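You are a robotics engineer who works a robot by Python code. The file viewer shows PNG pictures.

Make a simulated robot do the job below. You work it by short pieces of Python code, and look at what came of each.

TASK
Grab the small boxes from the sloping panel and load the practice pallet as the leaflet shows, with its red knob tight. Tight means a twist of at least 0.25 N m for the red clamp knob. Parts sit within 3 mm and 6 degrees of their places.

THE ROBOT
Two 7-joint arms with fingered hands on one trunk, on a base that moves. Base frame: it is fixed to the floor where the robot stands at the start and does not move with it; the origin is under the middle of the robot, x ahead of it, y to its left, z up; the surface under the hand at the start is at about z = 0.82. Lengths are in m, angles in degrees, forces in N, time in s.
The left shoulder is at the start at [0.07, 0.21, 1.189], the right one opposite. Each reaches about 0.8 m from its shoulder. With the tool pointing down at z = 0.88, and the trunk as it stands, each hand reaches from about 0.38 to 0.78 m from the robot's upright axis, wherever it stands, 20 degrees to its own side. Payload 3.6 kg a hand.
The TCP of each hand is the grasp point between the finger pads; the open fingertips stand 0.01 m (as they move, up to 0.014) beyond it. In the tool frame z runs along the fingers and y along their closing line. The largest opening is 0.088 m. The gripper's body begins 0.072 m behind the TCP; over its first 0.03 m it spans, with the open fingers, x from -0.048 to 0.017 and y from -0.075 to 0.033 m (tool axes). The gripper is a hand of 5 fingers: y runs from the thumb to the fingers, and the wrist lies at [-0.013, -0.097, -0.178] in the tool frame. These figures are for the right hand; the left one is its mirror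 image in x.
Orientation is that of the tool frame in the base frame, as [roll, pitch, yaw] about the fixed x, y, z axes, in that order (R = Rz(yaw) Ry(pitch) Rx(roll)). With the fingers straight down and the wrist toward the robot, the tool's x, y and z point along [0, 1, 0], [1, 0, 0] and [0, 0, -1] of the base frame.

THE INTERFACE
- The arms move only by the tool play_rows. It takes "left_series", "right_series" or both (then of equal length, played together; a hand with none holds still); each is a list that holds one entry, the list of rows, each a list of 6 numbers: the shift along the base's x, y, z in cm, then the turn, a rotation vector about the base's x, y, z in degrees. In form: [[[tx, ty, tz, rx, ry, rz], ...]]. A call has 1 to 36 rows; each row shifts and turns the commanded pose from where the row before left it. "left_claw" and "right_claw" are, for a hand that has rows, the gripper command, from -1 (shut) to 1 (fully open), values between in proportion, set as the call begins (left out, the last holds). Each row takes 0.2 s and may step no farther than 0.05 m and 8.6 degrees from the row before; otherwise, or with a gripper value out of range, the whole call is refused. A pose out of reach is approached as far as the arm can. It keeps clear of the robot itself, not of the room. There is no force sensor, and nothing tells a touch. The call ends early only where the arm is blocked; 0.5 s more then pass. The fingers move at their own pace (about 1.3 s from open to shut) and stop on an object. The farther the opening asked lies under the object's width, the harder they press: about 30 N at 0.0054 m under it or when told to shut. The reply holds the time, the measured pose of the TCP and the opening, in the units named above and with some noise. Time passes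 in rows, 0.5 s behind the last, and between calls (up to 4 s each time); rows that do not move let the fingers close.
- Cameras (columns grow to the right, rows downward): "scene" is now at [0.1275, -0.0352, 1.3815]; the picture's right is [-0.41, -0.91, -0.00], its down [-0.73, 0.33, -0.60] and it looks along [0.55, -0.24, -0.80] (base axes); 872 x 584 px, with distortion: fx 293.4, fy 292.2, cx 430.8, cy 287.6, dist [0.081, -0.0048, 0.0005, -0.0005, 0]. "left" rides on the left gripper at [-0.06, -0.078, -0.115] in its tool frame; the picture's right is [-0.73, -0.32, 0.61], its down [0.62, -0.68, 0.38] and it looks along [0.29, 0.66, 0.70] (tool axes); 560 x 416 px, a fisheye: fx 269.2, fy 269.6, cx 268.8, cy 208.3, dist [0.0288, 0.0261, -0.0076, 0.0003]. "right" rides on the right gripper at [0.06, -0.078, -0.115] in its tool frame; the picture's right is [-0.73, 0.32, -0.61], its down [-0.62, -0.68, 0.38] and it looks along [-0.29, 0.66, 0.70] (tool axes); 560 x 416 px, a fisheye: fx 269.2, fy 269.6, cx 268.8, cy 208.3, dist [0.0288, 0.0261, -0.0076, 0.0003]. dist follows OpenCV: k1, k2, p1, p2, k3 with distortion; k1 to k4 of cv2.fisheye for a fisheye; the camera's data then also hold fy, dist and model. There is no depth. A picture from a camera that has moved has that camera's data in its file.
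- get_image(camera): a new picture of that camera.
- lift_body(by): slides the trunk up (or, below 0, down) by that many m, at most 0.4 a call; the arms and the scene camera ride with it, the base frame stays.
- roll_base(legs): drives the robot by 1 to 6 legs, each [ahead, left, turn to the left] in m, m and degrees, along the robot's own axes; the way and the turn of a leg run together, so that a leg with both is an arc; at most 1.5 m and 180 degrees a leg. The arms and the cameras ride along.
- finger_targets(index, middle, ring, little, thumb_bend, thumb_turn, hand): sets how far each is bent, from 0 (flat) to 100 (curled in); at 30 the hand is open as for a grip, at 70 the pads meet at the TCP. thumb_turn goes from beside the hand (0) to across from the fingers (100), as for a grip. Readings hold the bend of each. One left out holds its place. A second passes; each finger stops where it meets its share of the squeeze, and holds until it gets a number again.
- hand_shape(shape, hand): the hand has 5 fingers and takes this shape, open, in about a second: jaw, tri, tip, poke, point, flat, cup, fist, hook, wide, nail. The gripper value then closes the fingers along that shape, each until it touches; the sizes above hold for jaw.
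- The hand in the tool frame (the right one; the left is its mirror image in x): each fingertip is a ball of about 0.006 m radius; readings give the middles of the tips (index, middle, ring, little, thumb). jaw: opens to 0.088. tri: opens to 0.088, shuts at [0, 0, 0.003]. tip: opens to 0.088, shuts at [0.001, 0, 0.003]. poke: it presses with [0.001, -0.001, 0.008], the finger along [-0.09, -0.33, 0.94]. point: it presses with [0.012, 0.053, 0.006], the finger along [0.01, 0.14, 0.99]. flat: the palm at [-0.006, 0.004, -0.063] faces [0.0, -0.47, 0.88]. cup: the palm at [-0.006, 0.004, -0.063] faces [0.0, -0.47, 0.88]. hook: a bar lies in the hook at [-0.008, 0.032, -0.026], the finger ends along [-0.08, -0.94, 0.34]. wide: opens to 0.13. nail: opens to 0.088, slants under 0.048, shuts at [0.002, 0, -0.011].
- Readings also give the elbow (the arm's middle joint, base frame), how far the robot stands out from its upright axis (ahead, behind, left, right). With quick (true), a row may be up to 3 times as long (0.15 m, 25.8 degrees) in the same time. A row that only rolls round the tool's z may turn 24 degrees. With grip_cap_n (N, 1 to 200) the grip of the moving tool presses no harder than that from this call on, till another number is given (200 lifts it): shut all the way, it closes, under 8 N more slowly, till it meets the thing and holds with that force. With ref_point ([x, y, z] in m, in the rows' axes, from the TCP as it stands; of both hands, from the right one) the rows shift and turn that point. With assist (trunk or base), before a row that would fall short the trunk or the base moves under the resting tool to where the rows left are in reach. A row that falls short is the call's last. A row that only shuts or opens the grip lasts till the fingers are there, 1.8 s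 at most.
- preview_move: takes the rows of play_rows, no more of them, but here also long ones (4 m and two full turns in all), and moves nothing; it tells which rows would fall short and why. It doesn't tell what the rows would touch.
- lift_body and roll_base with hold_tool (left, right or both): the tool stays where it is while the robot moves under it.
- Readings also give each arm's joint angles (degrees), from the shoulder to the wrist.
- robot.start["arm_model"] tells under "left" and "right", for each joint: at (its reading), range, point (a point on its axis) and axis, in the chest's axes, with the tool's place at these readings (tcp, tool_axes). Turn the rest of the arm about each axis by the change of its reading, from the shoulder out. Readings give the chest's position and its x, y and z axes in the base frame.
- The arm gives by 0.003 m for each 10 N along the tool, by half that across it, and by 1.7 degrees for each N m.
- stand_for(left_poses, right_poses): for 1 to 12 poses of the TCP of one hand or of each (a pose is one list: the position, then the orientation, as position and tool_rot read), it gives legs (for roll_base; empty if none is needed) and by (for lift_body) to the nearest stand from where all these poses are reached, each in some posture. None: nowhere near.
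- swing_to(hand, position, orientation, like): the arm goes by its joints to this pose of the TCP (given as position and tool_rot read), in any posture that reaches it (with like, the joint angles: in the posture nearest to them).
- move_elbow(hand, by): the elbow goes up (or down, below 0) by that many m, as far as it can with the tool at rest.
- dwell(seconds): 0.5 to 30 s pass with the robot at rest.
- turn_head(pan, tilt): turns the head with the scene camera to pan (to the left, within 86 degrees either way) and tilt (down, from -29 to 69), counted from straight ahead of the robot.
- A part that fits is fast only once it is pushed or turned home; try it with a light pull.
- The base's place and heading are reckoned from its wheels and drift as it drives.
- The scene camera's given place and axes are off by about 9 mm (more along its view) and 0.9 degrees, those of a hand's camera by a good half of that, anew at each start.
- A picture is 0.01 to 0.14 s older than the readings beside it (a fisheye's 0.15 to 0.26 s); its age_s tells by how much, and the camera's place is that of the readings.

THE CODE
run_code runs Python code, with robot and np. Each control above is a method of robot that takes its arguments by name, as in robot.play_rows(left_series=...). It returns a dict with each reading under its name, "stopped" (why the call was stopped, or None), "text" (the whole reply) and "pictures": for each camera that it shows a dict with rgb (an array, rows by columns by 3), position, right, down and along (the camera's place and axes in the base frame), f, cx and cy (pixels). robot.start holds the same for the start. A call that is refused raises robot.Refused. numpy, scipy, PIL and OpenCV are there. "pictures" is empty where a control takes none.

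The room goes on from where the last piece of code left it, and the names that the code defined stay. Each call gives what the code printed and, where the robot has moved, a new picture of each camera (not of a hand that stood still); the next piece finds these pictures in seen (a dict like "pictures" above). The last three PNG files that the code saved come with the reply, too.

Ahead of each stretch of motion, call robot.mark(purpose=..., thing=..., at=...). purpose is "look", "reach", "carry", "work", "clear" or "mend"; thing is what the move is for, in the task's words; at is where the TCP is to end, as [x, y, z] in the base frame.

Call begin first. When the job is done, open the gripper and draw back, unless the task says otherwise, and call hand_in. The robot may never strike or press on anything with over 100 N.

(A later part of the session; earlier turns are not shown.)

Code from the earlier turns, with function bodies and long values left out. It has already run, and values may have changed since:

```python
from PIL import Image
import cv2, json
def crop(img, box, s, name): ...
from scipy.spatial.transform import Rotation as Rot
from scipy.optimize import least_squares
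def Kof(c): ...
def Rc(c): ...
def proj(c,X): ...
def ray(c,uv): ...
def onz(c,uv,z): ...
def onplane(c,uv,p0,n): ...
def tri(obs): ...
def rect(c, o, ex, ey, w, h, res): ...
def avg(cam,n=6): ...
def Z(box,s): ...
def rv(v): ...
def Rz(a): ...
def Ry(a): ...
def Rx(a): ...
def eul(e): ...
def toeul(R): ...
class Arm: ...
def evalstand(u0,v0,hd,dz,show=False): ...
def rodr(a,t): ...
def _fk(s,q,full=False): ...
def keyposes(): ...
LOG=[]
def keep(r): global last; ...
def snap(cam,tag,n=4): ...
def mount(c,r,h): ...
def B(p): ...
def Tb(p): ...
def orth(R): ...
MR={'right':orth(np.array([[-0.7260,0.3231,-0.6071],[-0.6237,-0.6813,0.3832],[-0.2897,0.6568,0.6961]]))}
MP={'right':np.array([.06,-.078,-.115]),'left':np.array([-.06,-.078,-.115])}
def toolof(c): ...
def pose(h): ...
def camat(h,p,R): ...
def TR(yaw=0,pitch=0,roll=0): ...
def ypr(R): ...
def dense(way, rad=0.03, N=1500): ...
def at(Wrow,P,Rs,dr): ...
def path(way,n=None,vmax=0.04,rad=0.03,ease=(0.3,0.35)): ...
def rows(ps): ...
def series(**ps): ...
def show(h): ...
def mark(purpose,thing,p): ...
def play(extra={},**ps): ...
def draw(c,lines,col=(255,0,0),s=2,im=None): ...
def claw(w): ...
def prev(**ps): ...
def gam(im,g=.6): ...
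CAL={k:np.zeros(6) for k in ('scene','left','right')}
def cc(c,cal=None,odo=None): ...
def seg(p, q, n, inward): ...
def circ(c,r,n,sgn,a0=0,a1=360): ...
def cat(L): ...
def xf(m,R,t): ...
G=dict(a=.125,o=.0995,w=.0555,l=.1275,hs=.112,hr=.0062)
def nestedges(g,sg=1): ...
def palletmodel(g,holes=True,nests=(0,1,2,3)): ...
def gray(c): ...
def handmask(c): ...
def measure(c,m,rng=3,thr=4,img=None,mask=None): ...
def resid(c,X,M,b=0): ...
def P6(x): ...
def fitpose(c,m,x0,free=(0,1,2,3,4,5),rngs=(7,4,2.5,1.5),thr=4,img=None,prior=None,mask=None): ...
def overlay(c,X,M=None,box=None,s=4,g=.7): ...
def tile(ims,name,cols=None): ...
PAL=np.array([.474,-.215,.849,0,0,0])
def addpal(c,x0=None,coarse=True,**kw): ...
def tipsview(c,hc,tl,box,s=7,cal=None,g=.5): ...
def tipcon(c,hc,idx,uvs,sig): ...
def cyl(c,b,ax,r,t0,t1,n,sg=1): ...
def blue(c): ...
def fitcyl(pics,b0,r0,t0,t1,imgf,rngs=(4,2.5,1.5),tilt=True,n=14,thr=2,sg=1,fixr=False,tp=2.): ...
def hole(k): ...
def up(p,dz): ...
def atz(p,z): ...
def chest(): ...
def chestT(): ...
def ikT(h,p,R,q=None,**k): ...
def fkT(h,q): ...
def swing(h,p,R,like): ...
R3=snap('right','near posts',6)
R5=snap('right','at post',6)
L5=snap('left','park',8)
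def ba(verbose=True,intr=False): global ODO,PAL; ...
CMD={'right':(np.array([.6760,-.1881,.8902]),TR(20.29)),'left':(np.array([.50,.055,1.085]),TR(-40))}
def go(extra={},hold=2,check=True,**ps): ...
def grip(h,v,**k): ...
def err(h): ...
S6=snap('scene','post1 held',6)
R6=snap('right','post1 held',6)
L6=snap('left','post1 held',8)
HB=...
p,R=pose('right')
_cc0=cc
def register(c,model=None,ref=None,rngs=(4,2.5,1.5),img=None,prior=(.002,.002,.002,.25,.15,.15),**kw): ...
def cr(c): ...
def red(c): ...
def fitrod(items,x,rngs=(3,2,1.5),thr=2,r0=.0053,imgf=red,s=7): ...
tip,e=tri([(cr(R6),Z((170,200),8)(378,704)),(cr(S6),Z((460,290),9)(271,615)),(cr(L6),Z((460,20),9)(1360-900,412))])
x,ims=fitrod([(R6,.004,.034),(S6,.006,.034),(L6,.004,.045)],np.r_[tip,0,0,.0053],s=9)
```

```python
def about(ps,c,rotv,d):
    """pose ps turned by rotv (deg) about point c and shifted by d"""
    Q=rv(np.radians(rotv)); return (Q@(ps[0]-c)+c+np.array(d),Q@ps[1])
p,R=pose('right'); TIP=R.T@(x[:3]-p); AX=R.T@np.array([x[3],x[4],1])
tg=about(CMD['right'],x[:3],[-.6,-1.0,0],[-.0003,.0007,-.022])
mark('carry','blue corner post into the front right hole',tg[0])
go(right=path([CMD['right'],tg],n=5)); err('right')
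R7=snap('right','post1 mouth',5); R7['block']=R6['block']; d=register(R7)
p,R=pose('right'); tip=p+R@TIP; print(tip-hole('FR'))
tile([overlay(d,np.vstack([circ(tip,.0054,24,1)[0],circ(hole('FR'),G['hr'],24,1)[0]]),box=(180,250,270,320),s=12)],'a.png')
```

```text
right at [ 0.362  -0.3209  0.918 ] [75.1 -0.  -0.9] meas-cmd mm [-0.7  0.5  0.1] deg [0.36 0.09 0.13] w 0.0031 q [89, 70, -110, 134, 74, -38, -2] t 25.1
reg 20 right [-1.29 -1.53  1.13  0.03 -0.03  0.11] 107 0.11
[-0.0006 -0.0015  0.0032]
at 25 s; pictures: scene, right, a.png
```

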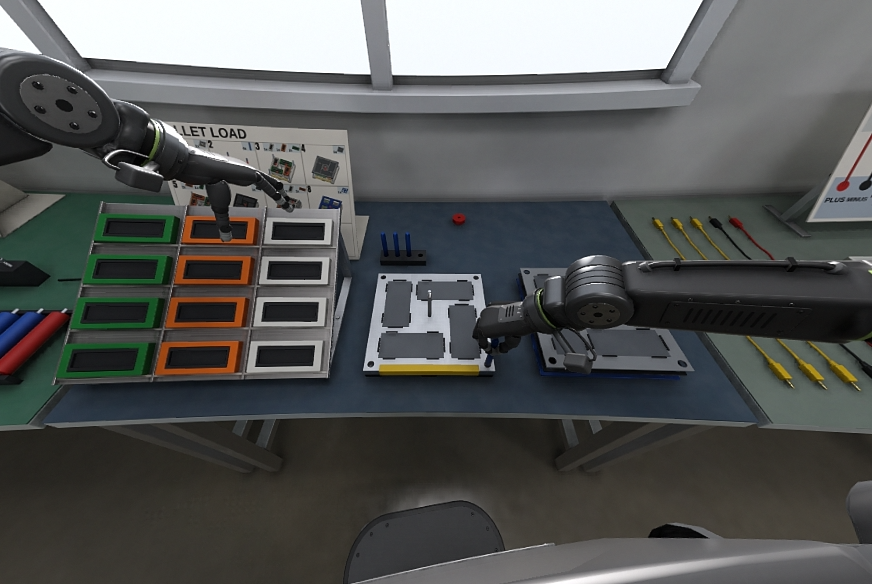

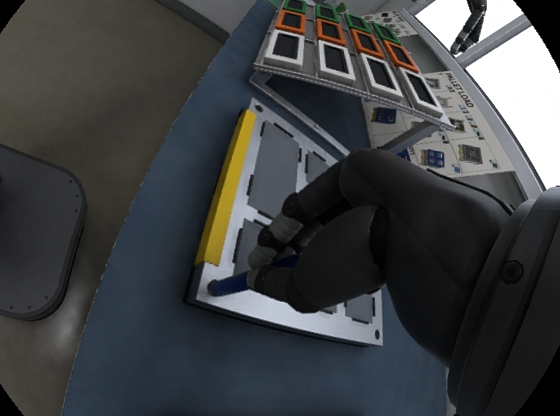

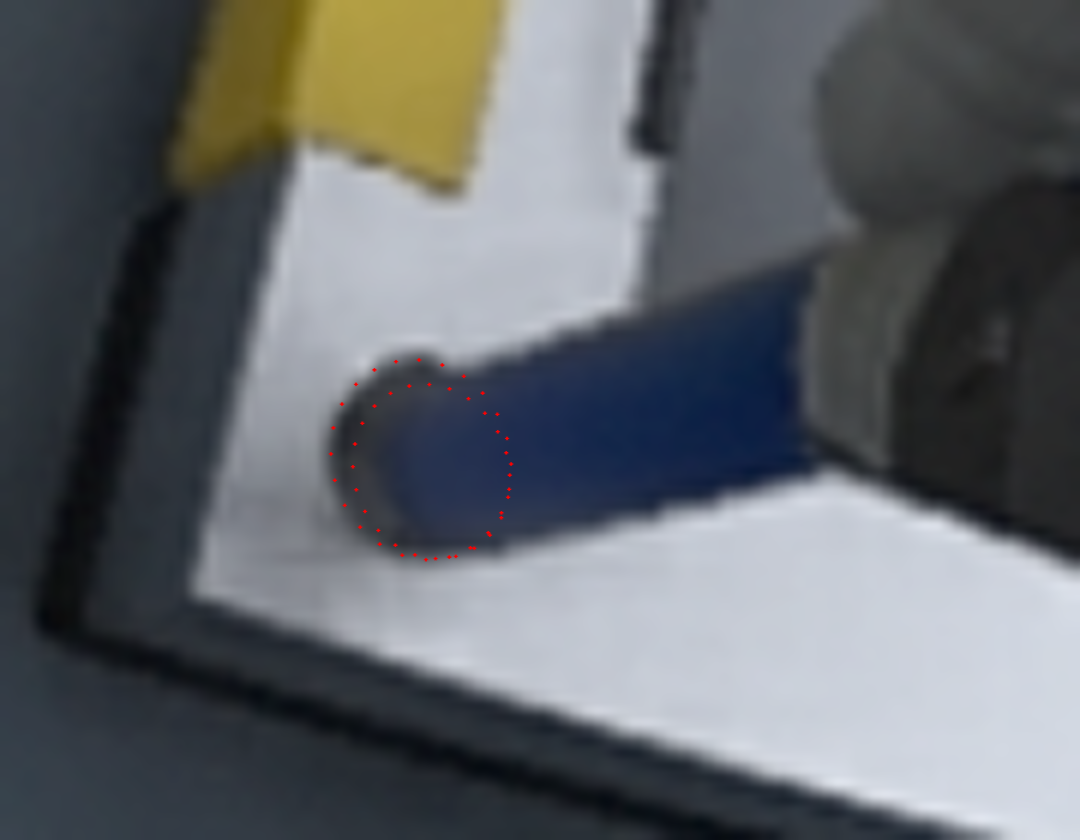

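```python
S7=snap('scene','post1 mouth',6); L7=snap('left','post1 mouth',8); S7['block']=[[(468,295),(560,275),(560,355),(500,365),(482,365),(468,340)]]
register(S7); register(L7)
x,ims=fitrod([(R7,.004,.034),(S7,.006,.034),(L7,.004,.045)],np.r_[tip,0,0,.0054],s=9)
print('tip-hole',x[:3]-hole('FR'))
R_,t_=P6(PAL)
tile(ims,'a.png')
tile([overlay(cr(R7),palletmodel(G)[0]@R_.T+t_,R7['regM'],s=4)],'b.png')
```

```text
reg 21 scene [0.04 0.03 0.18 0.01 0.13 0.03] 199 0.14
reg 22 left [-1.    0.35 -0.15  0.01  0.07  0.03] 237 0.12
rod [ 0.3659 -0.3244  0.8542  0.0207 -0.0107  0.0057] tilt deg [ 1.2 -0.6] sd [0.21 0.16] [0.47 0.39] mad 0.28
tip-hole [ 0.001  -0.0006  0.0032]
at 25 s; pictures: a.png, b.png
```

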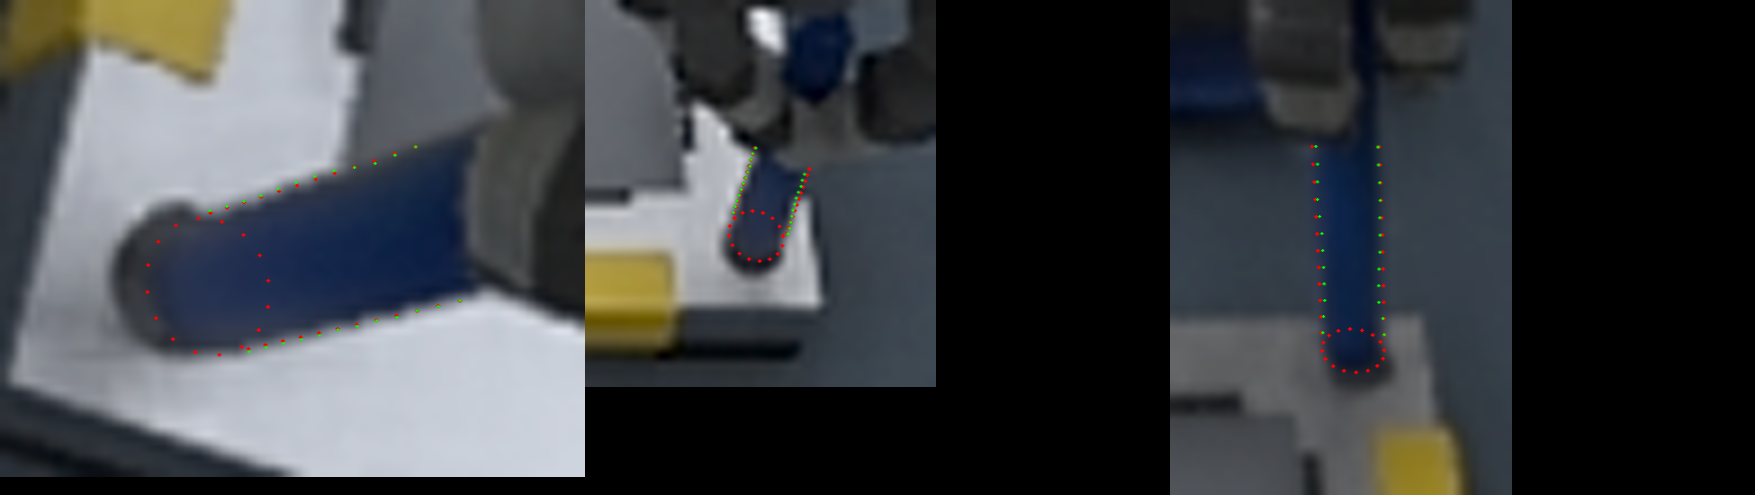

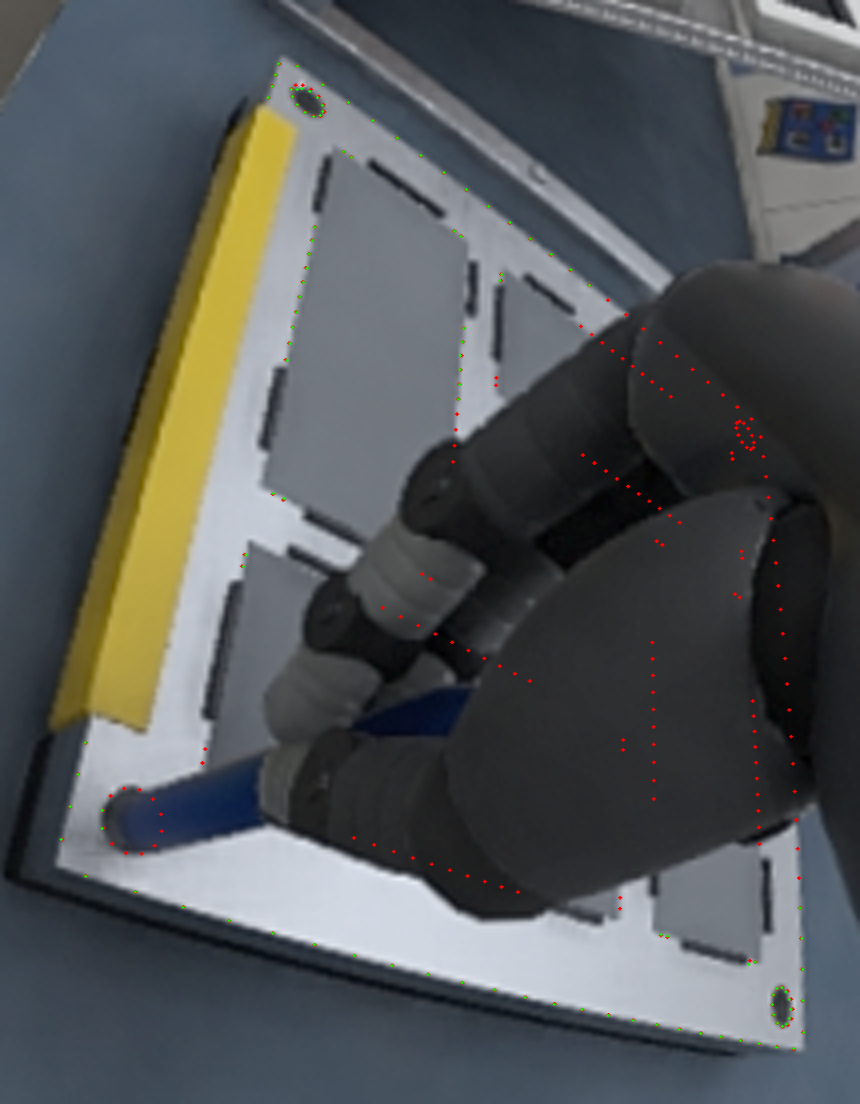

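```python
c0=CMD['right']; c1=about(c0,x[:3],[-.3,-.5,0],[-.0009,.0006,-.001]); c2=(up(c1[0],-.012),c1[1])
mark('work','press the blue corner post into the front right hole',c2[0])
go(right=[c0,c1]+path([c1,c2],n=5)[1:]); err('right'); print(last['right_fingertips'])
R8=snap('right','post1 in',5); R8['block']=R6['block']; d=register(R8)
def toolreg(c):
    # tool pose as the picture's registration on the pallet gives it (table frame)
    d=cr(c); k=CAL[c['cam']]; R=rv(k[:3]).T@Rc(d); p=d['position']-R.T@k[3:]; Rt=R.T@MR[c['cam']]; return p-Rt@MP[c['cam']],Rt
for c in (R6,R7,R8): p,R=toolreg(c); print(p,ypr(R),p+R@TIP-hole('FR'))
tile([overlay(d,circ(hole('FR'),G['hr'],24,1)[0],box=(180,220,330,330),s=8)],'a.png')
```

```text
right at [ 0.3633 -0.3206  0.9053] [75.1  0.5 -1.6] meas-cmd mm [ 2.1 -0.   0.4] deg [0.05 0.08 0.08] w 0.0031 q [87, 70, -111, 134, 71, -37, 0] t 26.8
[[0.0056, -0.0034, -0.0011], [-0.008, 0.0063, 0.0039], [-0.0209, -0.0027, -0.0546], [-0.031, -0.0045, -0.0596], [0.0002, -0.0109, 0.0022]]
reg 23 right [ 0.25 -1.78  1.41 -0.02 -0.1  -0.  ] 105 0.13
[ 0.364  -0.3203  0.9391] [75.0527 -0.1124 -0.1408] [ 0.0006 -0.0005  0.0242]
[ 0.3633 -0.3192  0.9171] [75.0944  0.1043 -0.9379] [0.0006 0.0001 0.0023]
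[ 0.3632 -0.3188  0.9041] [75.0911  0.48   -1.5005] [ 0.001  -0.0001 -0.0107]
at 27 s; pictures: scene, right, a.png
```

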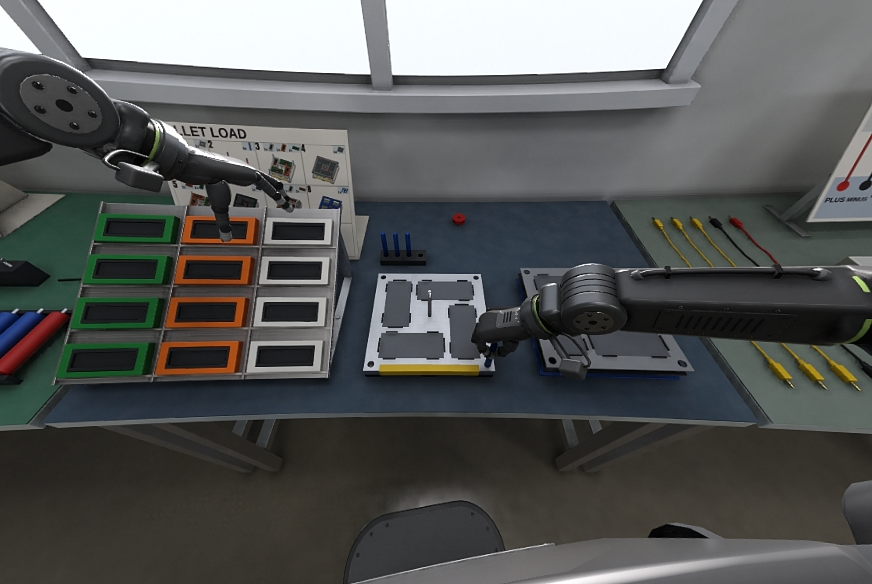

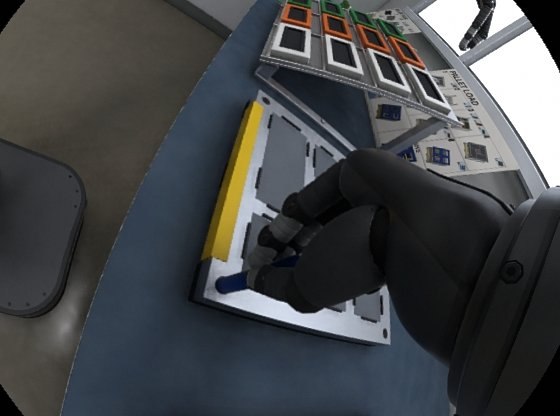

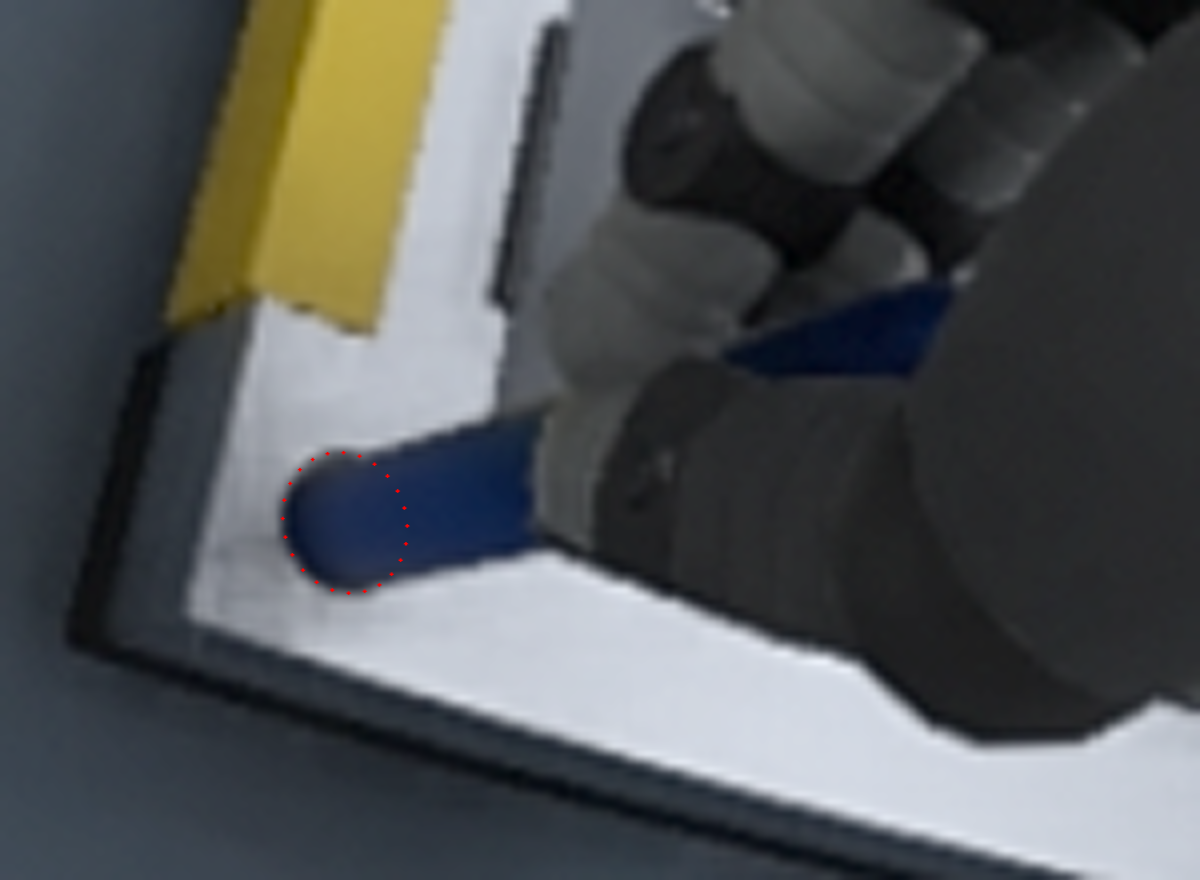

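```python
def rel(h,d,n=4,**k):
    c=CMD[h]; return go(**{h:path([c,(c[0]+np.array(d),c[1])],n=n)},**k)
def look(h,tag,block=None,n=4,**k):
    c=snap(h,tag,n); c['block']=HB[h] if block is None else block; c['tips']=last[h+'_fingertips']; c['cmd']=CMD[h]; register(c,**k)
    p,R=toolreg(c); print('  tool',p.round(4),'reg-cmd mm',((p-CMD[h][0])*1e3).round(1),'deg',np.degrees(Rot.from_matrix(R@CMD[h][1].T).as_rotvec()).round(2),'w',last[h+'_width']); return c
rel('right',[.0007,0,-.007]); R9=look('right','post1 press',R6['block']); print(last['right_fingertips'])
p,R=toolreg(R9); print(p+R@TIP-hole('FR'))
tile([cv2.resize(gam(c['rgb'])[220:330,190:330],None,fx=5,fy=5,interpolation=cv2.INTER_CUBIC) for c in (R8,R9)],'a.png')
```

```text
reg 24 right [-2.12  1.53 -0.48  0.11  0.04  0.03] 100 0.12
  tool [ 0.3625 -0.3192  0.8993] reg-cmd mm [0.6 1.4 1.4] deg [0.05 0.08 0.13] w 0.0013
[[0.0051, -0.0036, -0.0013], [-0.0076, 0.0004, 0.0004], [-0.0209, -0.0027, -0.0546], [-0.031, -0.0045, -0.0596], [-0.0016, -0.0012, -0.0016]]
[ 0.0005 -0.0004 -0.0154]
at 29 s; pictures: scene, right, a.png
```

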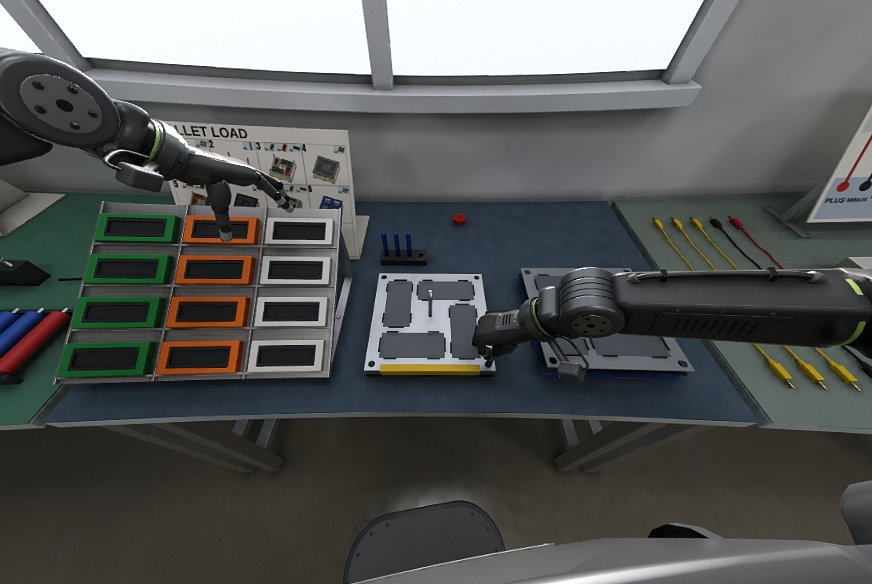

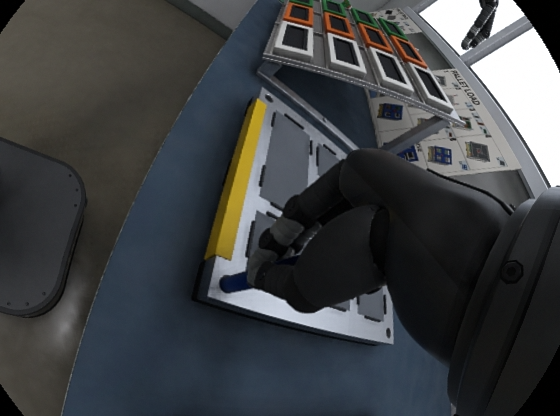

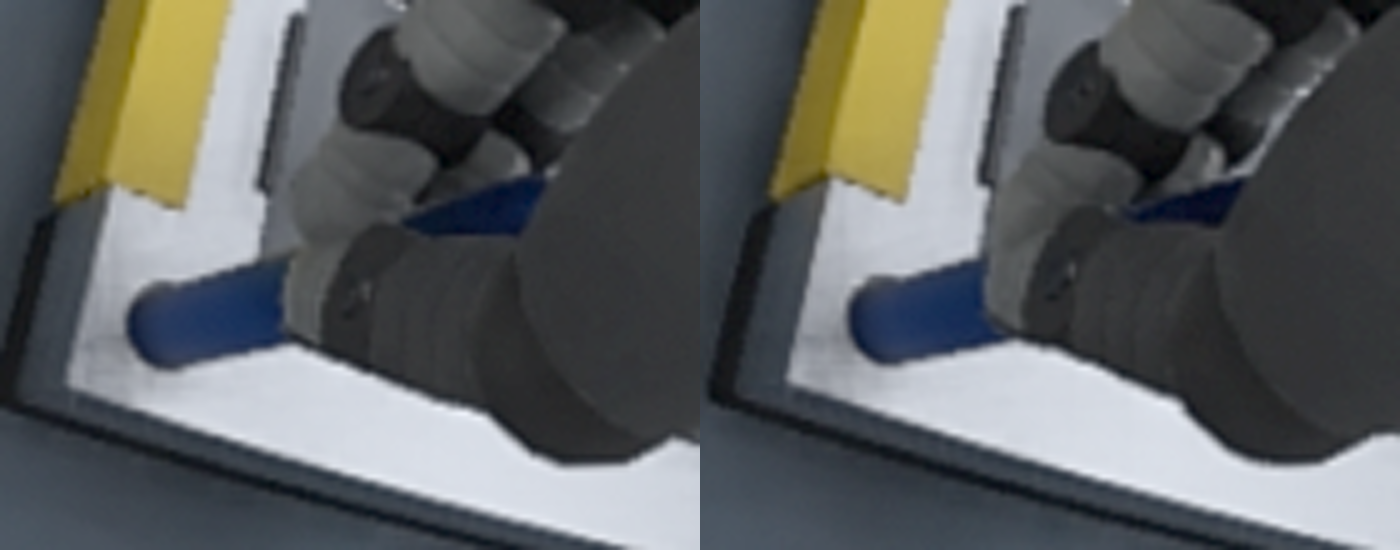

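```python
S9=snap('scene','post1 press',6); L9=snap('left','post1 press',8); S9['block']=[[(468,300),(560,280),(560,355),(500,365),(482,365),(468,340)]]
register(S9); register(L9)
def zoom(c,box,s,g=.5): return cv2.resize(gam(c['rgb'],g)[box[1]:box[3],box[0]:box[2]],None,fx=s,fy=s,interpolation=cv2.INTER_CUBIC)
tile([zoom(S7,(465,305,535,380),8),zoom(S9,(465,305,535,380),8),zoom(L7,(475,15,545,90),8),zoom(L9,(475,15,545,90),8)],'a.png',2)
tile([tipsview(R9,R9,R9['tips'],(190,200,340,330),9,g=.4)],'b.png')
print(last['right_bend'],LOG[-2]['right_bend'])
```

```text
reg 25 scene [-0.01  0.04  0.11  0.04  0.02  0.16] 203 0.13
reg 26 left [ 0.13  0.26 -0.28  0.09  0.04 -0.08] 238 0.12
[641. 548.] [795. 615.] [1653.  531.] [1836.  634.] [738. 576.] 
[74.0, 72.0, 100.0, 100.0, 69.0, 100.0] [74.0, 70.0, 100.0, 100.0, 66.0, 100.0]
at 29 s; pictures: a.png, b.png
```

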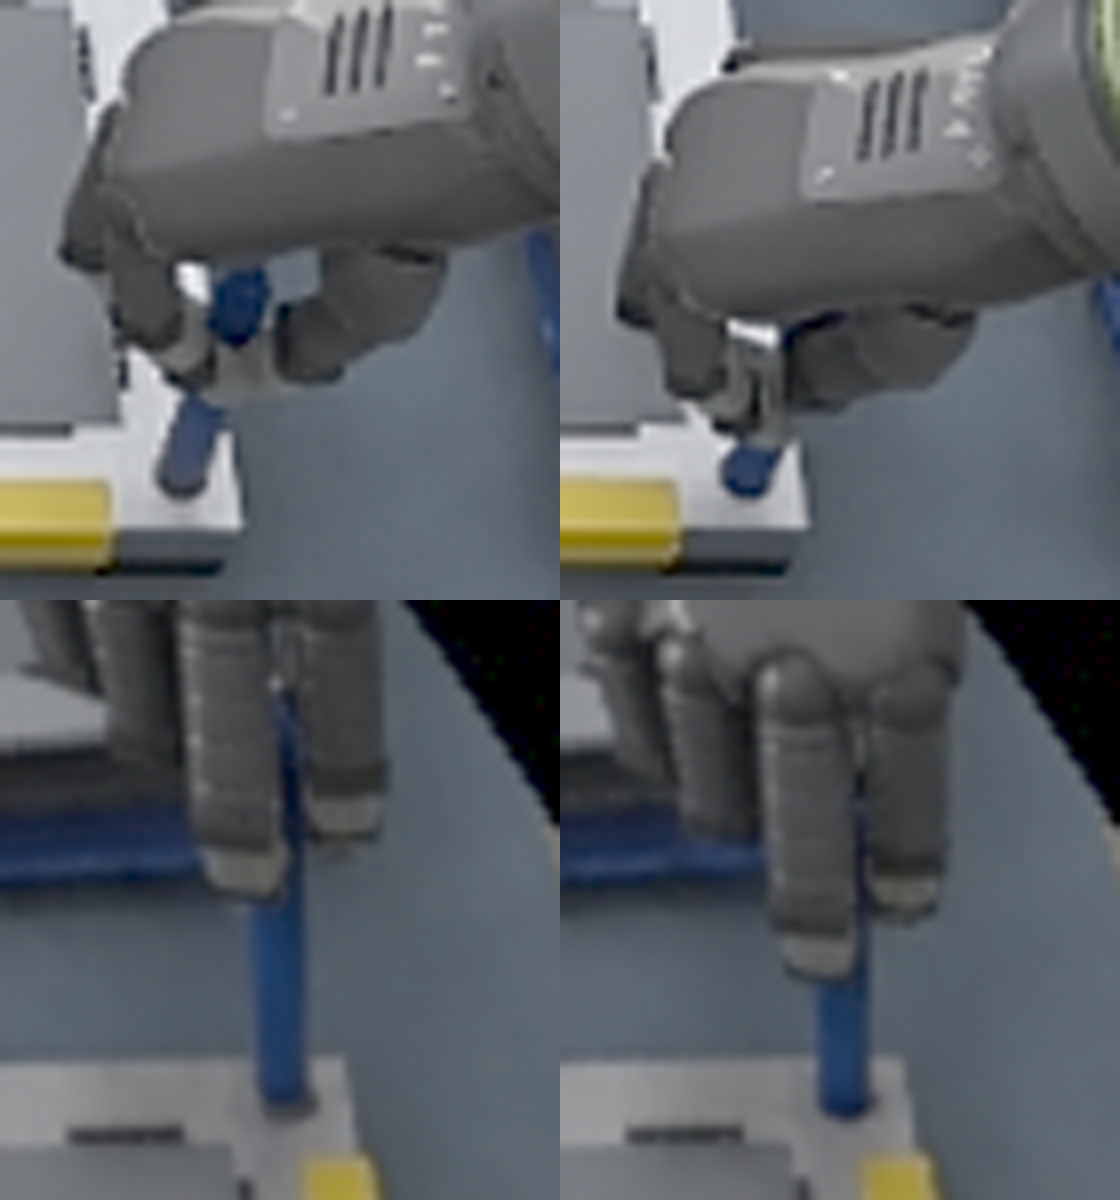

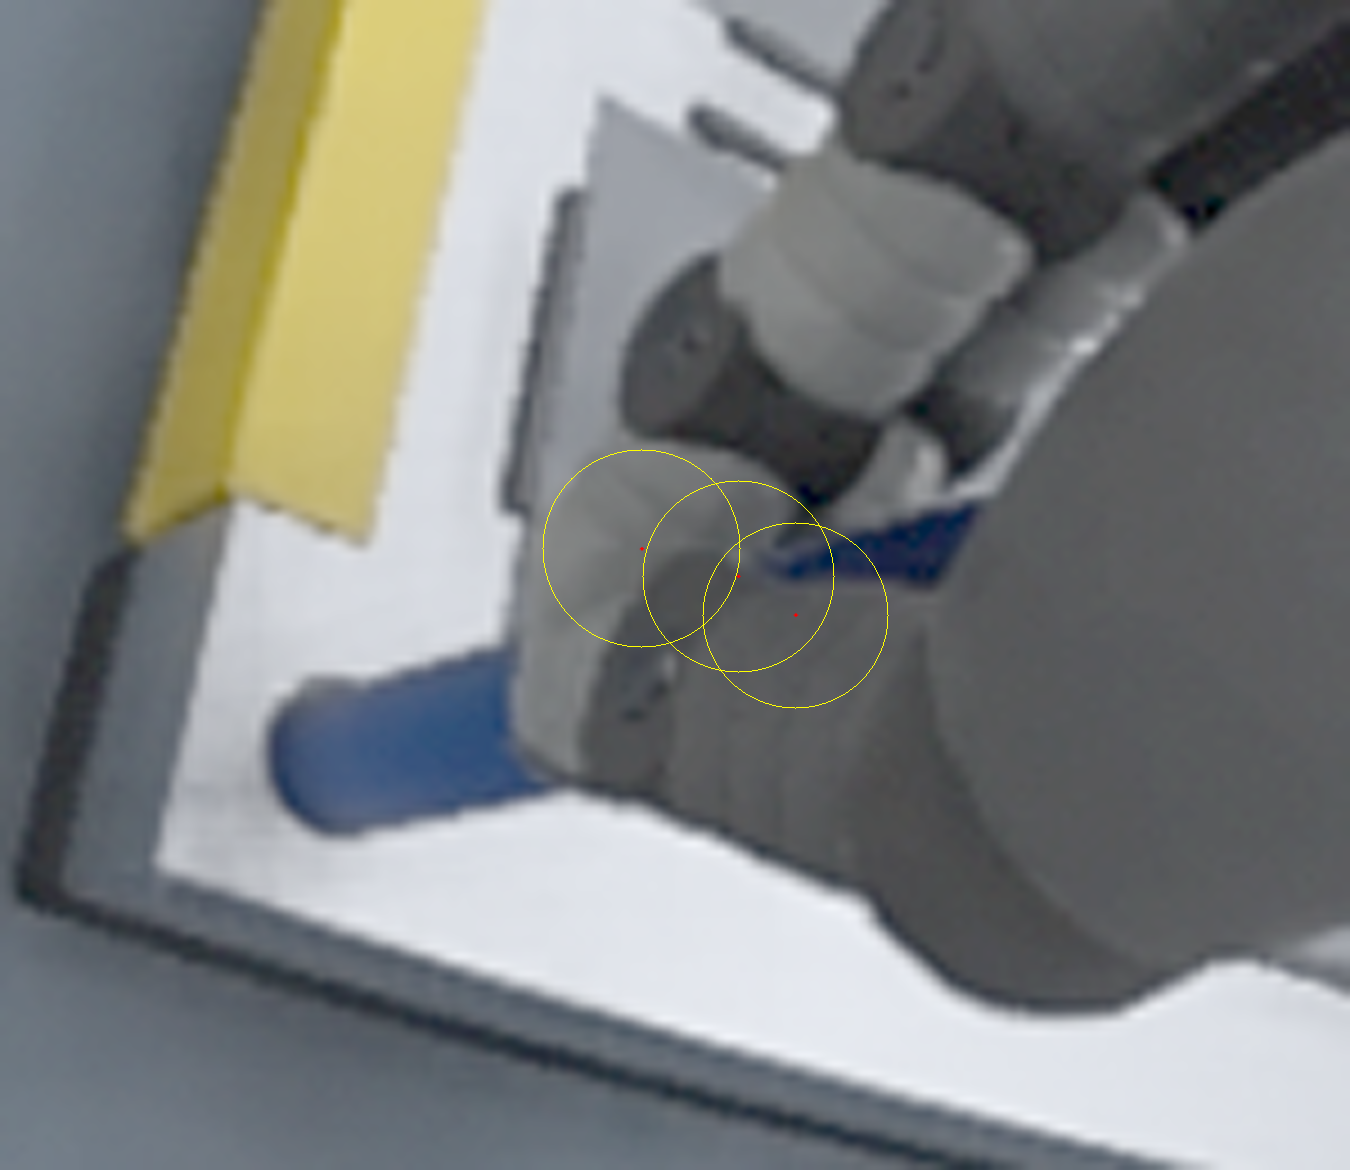

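```python
x,ims=fitrod([(R9,.004,.018),(S9,.004,.014),(L9,.004,.028)],np.r_[hole('FR'),0,0,.0055],s=9,r0=.0055)
print('foot-hole',x[:3]-hole('FR')); tile(ims,'a.png')
p,R=toolreg(R9); a=np.array([x[3],x[4],1]); q=x[:3]+a*(p[2]-x[2]); print('post at TCP level, tool frame',R.T@(q-p))
x8,ims=fitrod([(R8,.004,.022)],np.r_[hole('FR'),0,0,.0055],s=9,r0=.0055)
```

```text
rod [ 0.3651 -0.3242  0.8511  0.0102 -0.0389  0.0057] tilt deg [ 0.6 -2.2] sd [0.1  0.09] [0.41 0.42] mad 0.16
foot-hole [ 0.0002 -0.0005  0.    ]
post at TCP level, tool frame [-0.0047 -0.006   0.0002]
rod [ 0.3582 -0.3276  0.8511  0.0564 -0.0157  0.0055] tilt deg [ 3.2 -0.9] sd [8.38 4.48] [8.39 4.48] mad 0.45
at 29 s; pictures: a.png
```

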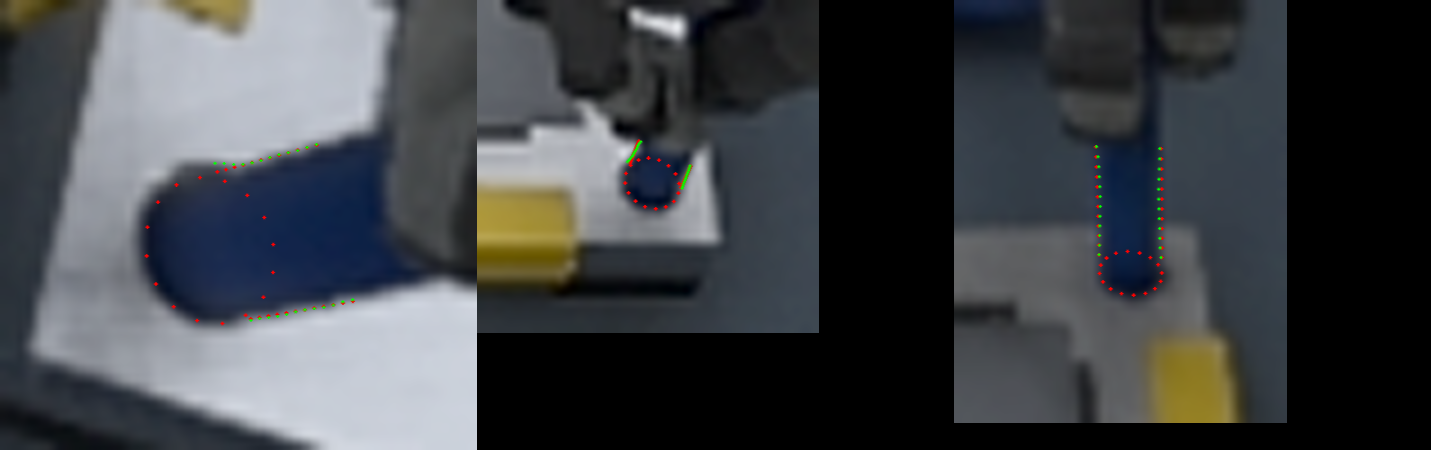

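```python
d=register(R5); z5=Z((0,190),6); hb=hole('BL')
pts=np.array([z5(*a) for a in [(181,300),(178,285),(187,260),(210,240),(240,233),(265,236),(284,246)]])
def f(x): X=onz(d,pts,x[0]); return (np.hypot(X[:,0]-hb[0],X[:,1]-hb[1])-x[1])*1e3
s=least_squares(f,[.84,.006]); print('hole bottom',s.x,s.x[0]-PAL[2],s.fun.round(2))
top,e=tri([(cr(R5) ,Z((180,170),5)(430,150)),(cc(R3),[190.5,209.5]),(cc(L5),Z((270,70),8)(1093-800,522))]); print('post top in holder',top,e)
mark('work','blue corner post: ease the grip',CMD['right'][0])
go(dict(right_claw=claw(.028)),right=[CMD['right']]*3)
R10=look('right','post1 open',HB['right']+[[(215,275),(250,255),(250,295),(215,300)]]); S10=snap('scene','post1 open',6); L10=snap('left','post1 open',6); S10['block']=S9['block']; register(S10); register(L10)
x,ims=fitrod([(R10,.004,.035),(S10,.004,.014),(L10,.004,.028)],np.r_[hole('FR'),0,0,.0055],s=9,r0=.0055)
print('foot-hole',x[:3]-hole('FR'),last['right_fingertips'])
tile([zoom(R10,(200,220,320,320),7),zoom(S10,(465,305,535,380),9),zoom(L10,(475,15,545,90),9)],'a.png')
```

```text
reg 15 right [ 0.08 -0.01  0.51 -0.11 -0.03 -0.02] 36 0.2
hole bottom [0.8373 0.006 ] -0.01374805231157894 [-0.42 -0.1  -0.04 -0.11 -0.1   0.22  0.54]
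post top in holder [ 0.6759 -0.159   0.9173] [2.373426972759862, 1.4811222167483926, 0.5245856934234103]
reg 27 right [-0.41 -0.86  1.09 -0.06 -0.06  0.02] 95 0.15
  tool [ 0.3629 -0.3192  0.8975] reg-cmd mm [ 1.   1.3 -0.4] deg [0.04 0.17 0.13] w 0.028
reg 28 scene [0.02 0.11 0.05 0.01 0.1  0.04] 203 0.14
reg 29 left [-0.66  0.49 -0.46 -0.04 -0.01  0.11] 237 0.13
rod [ 0.3637 -0.3242  0.8511  0.0873  0.0693  0.0057] tilt deg [5. 4.] sd [0.23 0.17] [1.02 0.77] mad 0.28
foot-hole [-0.0012 -0.0004  0.    ] [[0.0068, 0.0203, 0.0043], [-0.0074, 0.0196, 0.0026], [-0.0206, -0.0049, -0.0462], [-0.0301, -0.0069, -0.0519], [0.0001, -0.0209, 0.0033]]
at 30 s; pictures: scene, right
```

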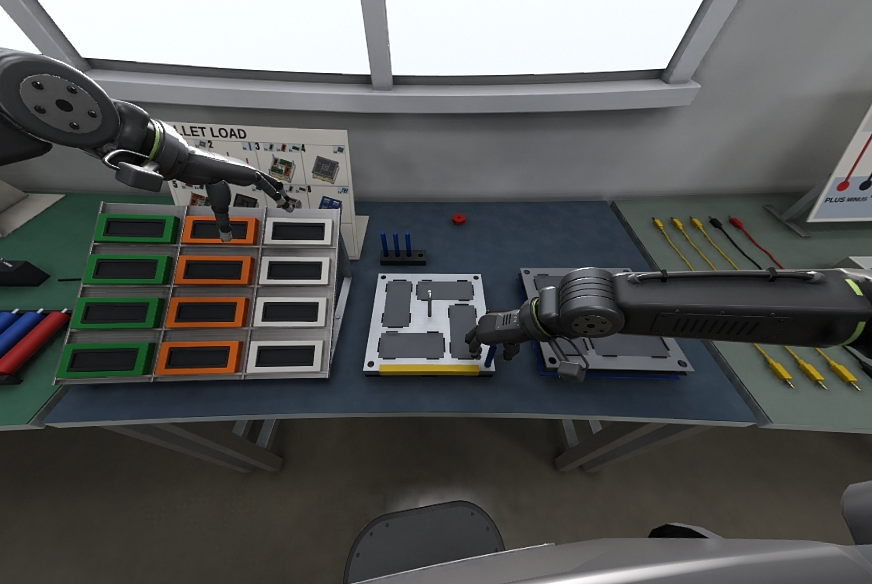

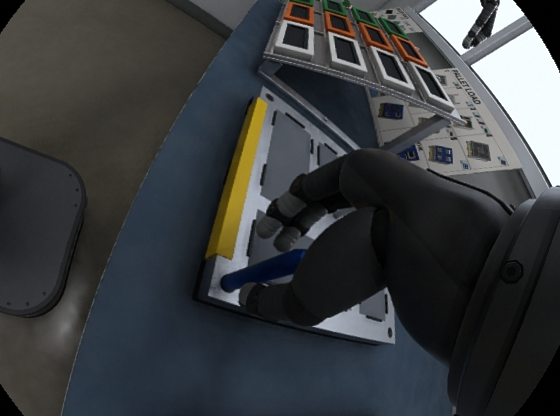

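```python
def rodoutline(x,t0,t1,c):
    return np.vstack([cyl(c,x[:3],[x[3],x[4],1],x[5],t0,t1,14)[0]])
xv=np.r_[hole('FR'),0,0,.0055]
ims=[overlay(cr(c),np.vstack([rodoutline(xv,0,.07,cr(c)),circ(up(hole('FR'),.0765),.004,12,1)[0]]),box=b,s=s,g=.5) for c,b,s in ((R10,(210,230,320,310),7),(S10,(475,325,510,375),11),(L10,(505,20,535,85),9))]
tile(ims,'a.png')
```

```text
at 30 s; pictures: none, as the robot has not moved
```

```python
def tile(ims,name,cols=None):
    cols=cols or len(ims); rowsI=[]
    for i in range(0,len(ims),cols):
        g=ims[i:i+cols]; H=max(a.shape[0] for a in g); rowsI.append(np.hstack([np.pad(a,((0,H-a.shape[0]),(0,6),(0,0))) for a in g]))
    W=max(a.shape[1] for a in rowsI); im=np.vstack([np.pad(a,((0,6),(0,W-a.shape[1]),(0,0))) for a in rowsI])
    k=min(1,1800/im.shape[1],1500/im.shape[0])
    if k<1: im=cv2.resize(im,None,fx=k,fy=k,interpolation=cv2.INTER_AREA)
    Image.fromarray(im).save(name)
tile(ims,'a.png')
```

```text
at 30 s; pictures: a.png
```

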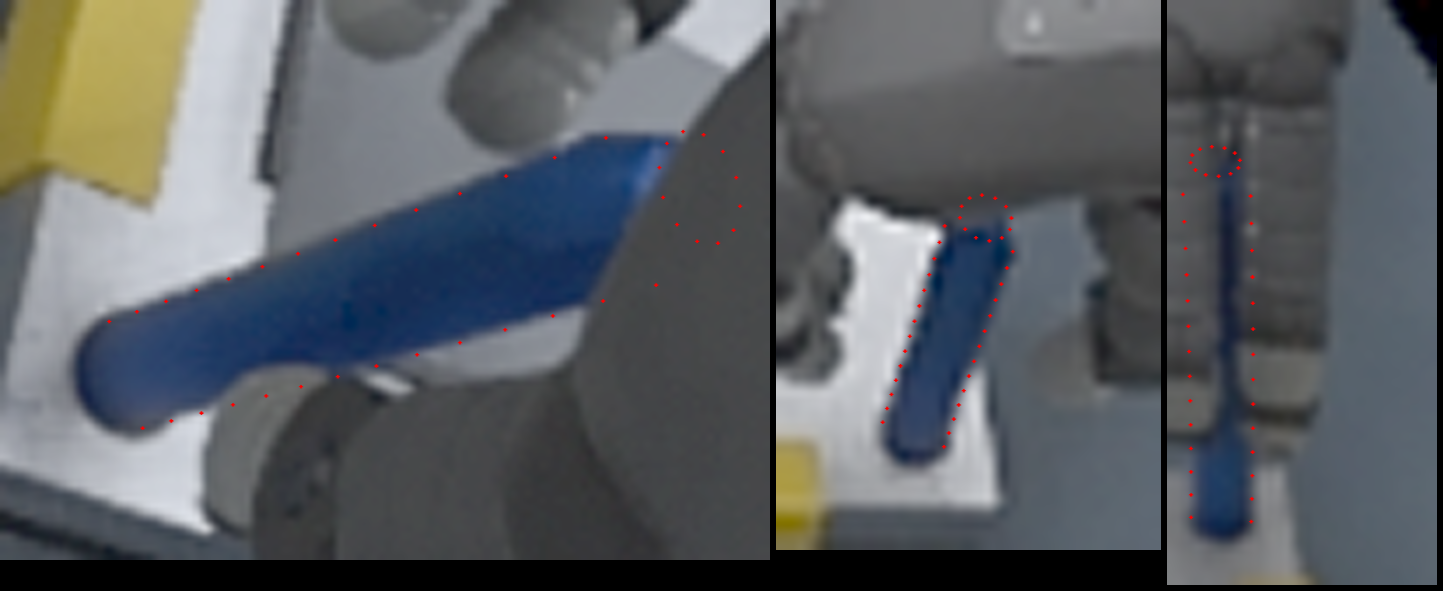

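```python
p,R=toolreg(R10); q=R.T@(hole('FR')-p); d=R@np.array([q[0]+.001,q[1],0]); print(q,d)
mark('work','light pull on the blue corner post',CMD['right'][0]+d)
rel('right',[d[0],d[1],.003],n=3,hold=0)
r=grip('right',claw(.006),grip_cap_n=12); print(r['time'],r['right_width'],r['right_fingertips'])
R11=look('right','post1 regrip',R6['block'])
rel('right',[0,0,.004],n=3); R12=look('right','post1 pull',R6['block']); print(last['right_fingertips'])
S12=snap('scene','post1 pull',6); S12['block']=S9['block']; register(S12)
tile([zoom(R11,(200,220,320,320),7),zoom(R12,(200,220,320,320),7),zoom(S10,(465,305,535,380),9),zoom(S12,(465,305,535,380),9)],'a.png',2)
```

```text
[-0.0018 -0.0035  0.0465] [-0.0001 -0.0036  0.0001]
32.8 0.0071 [[0.0058, 0.0041, 0.0024], [-0.0081, 0.0091, 0.0027], [-0.0216, -0.0056, -0.0506], [-0.0299, -0.0065, -0.0562], [0.001, -0.0069, 0.0011]]
reg 30 right [-0.02 -0.92  0.46 -0.02 -0.04  0.09] 97 0.13
  tool [ 0.363  -0.3224  0.8995] reg-cmd mm [ 1.2  1.8 -1.4] deg [0.08 0.12 0.13] w 0.0071
reg 31 right [-1.34 -1.45  0.9  -0.05 -0.04  0.  ] 104 0.14
  tool [ 0.3639 -0.3223  0.9035] reg-cmd mm [ 2.1  1.8 -1.4] deg [0.06 0.13 0.09] w 0.0062
[[0.0058, 0.0041, 0.0024], [-0.0081, 0.0091, 0.0027], [-0.0208, -0.0045, -0.0549], [-0.0298, -0.0049, -0.0584], [0.0004, -0.0086, 0.0018]]
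reg 32 scene [0.05 0.04 0.09 0.02 0.12 0.03] 203 0.14
at 34 s; pictures: scene, right, a.png
```

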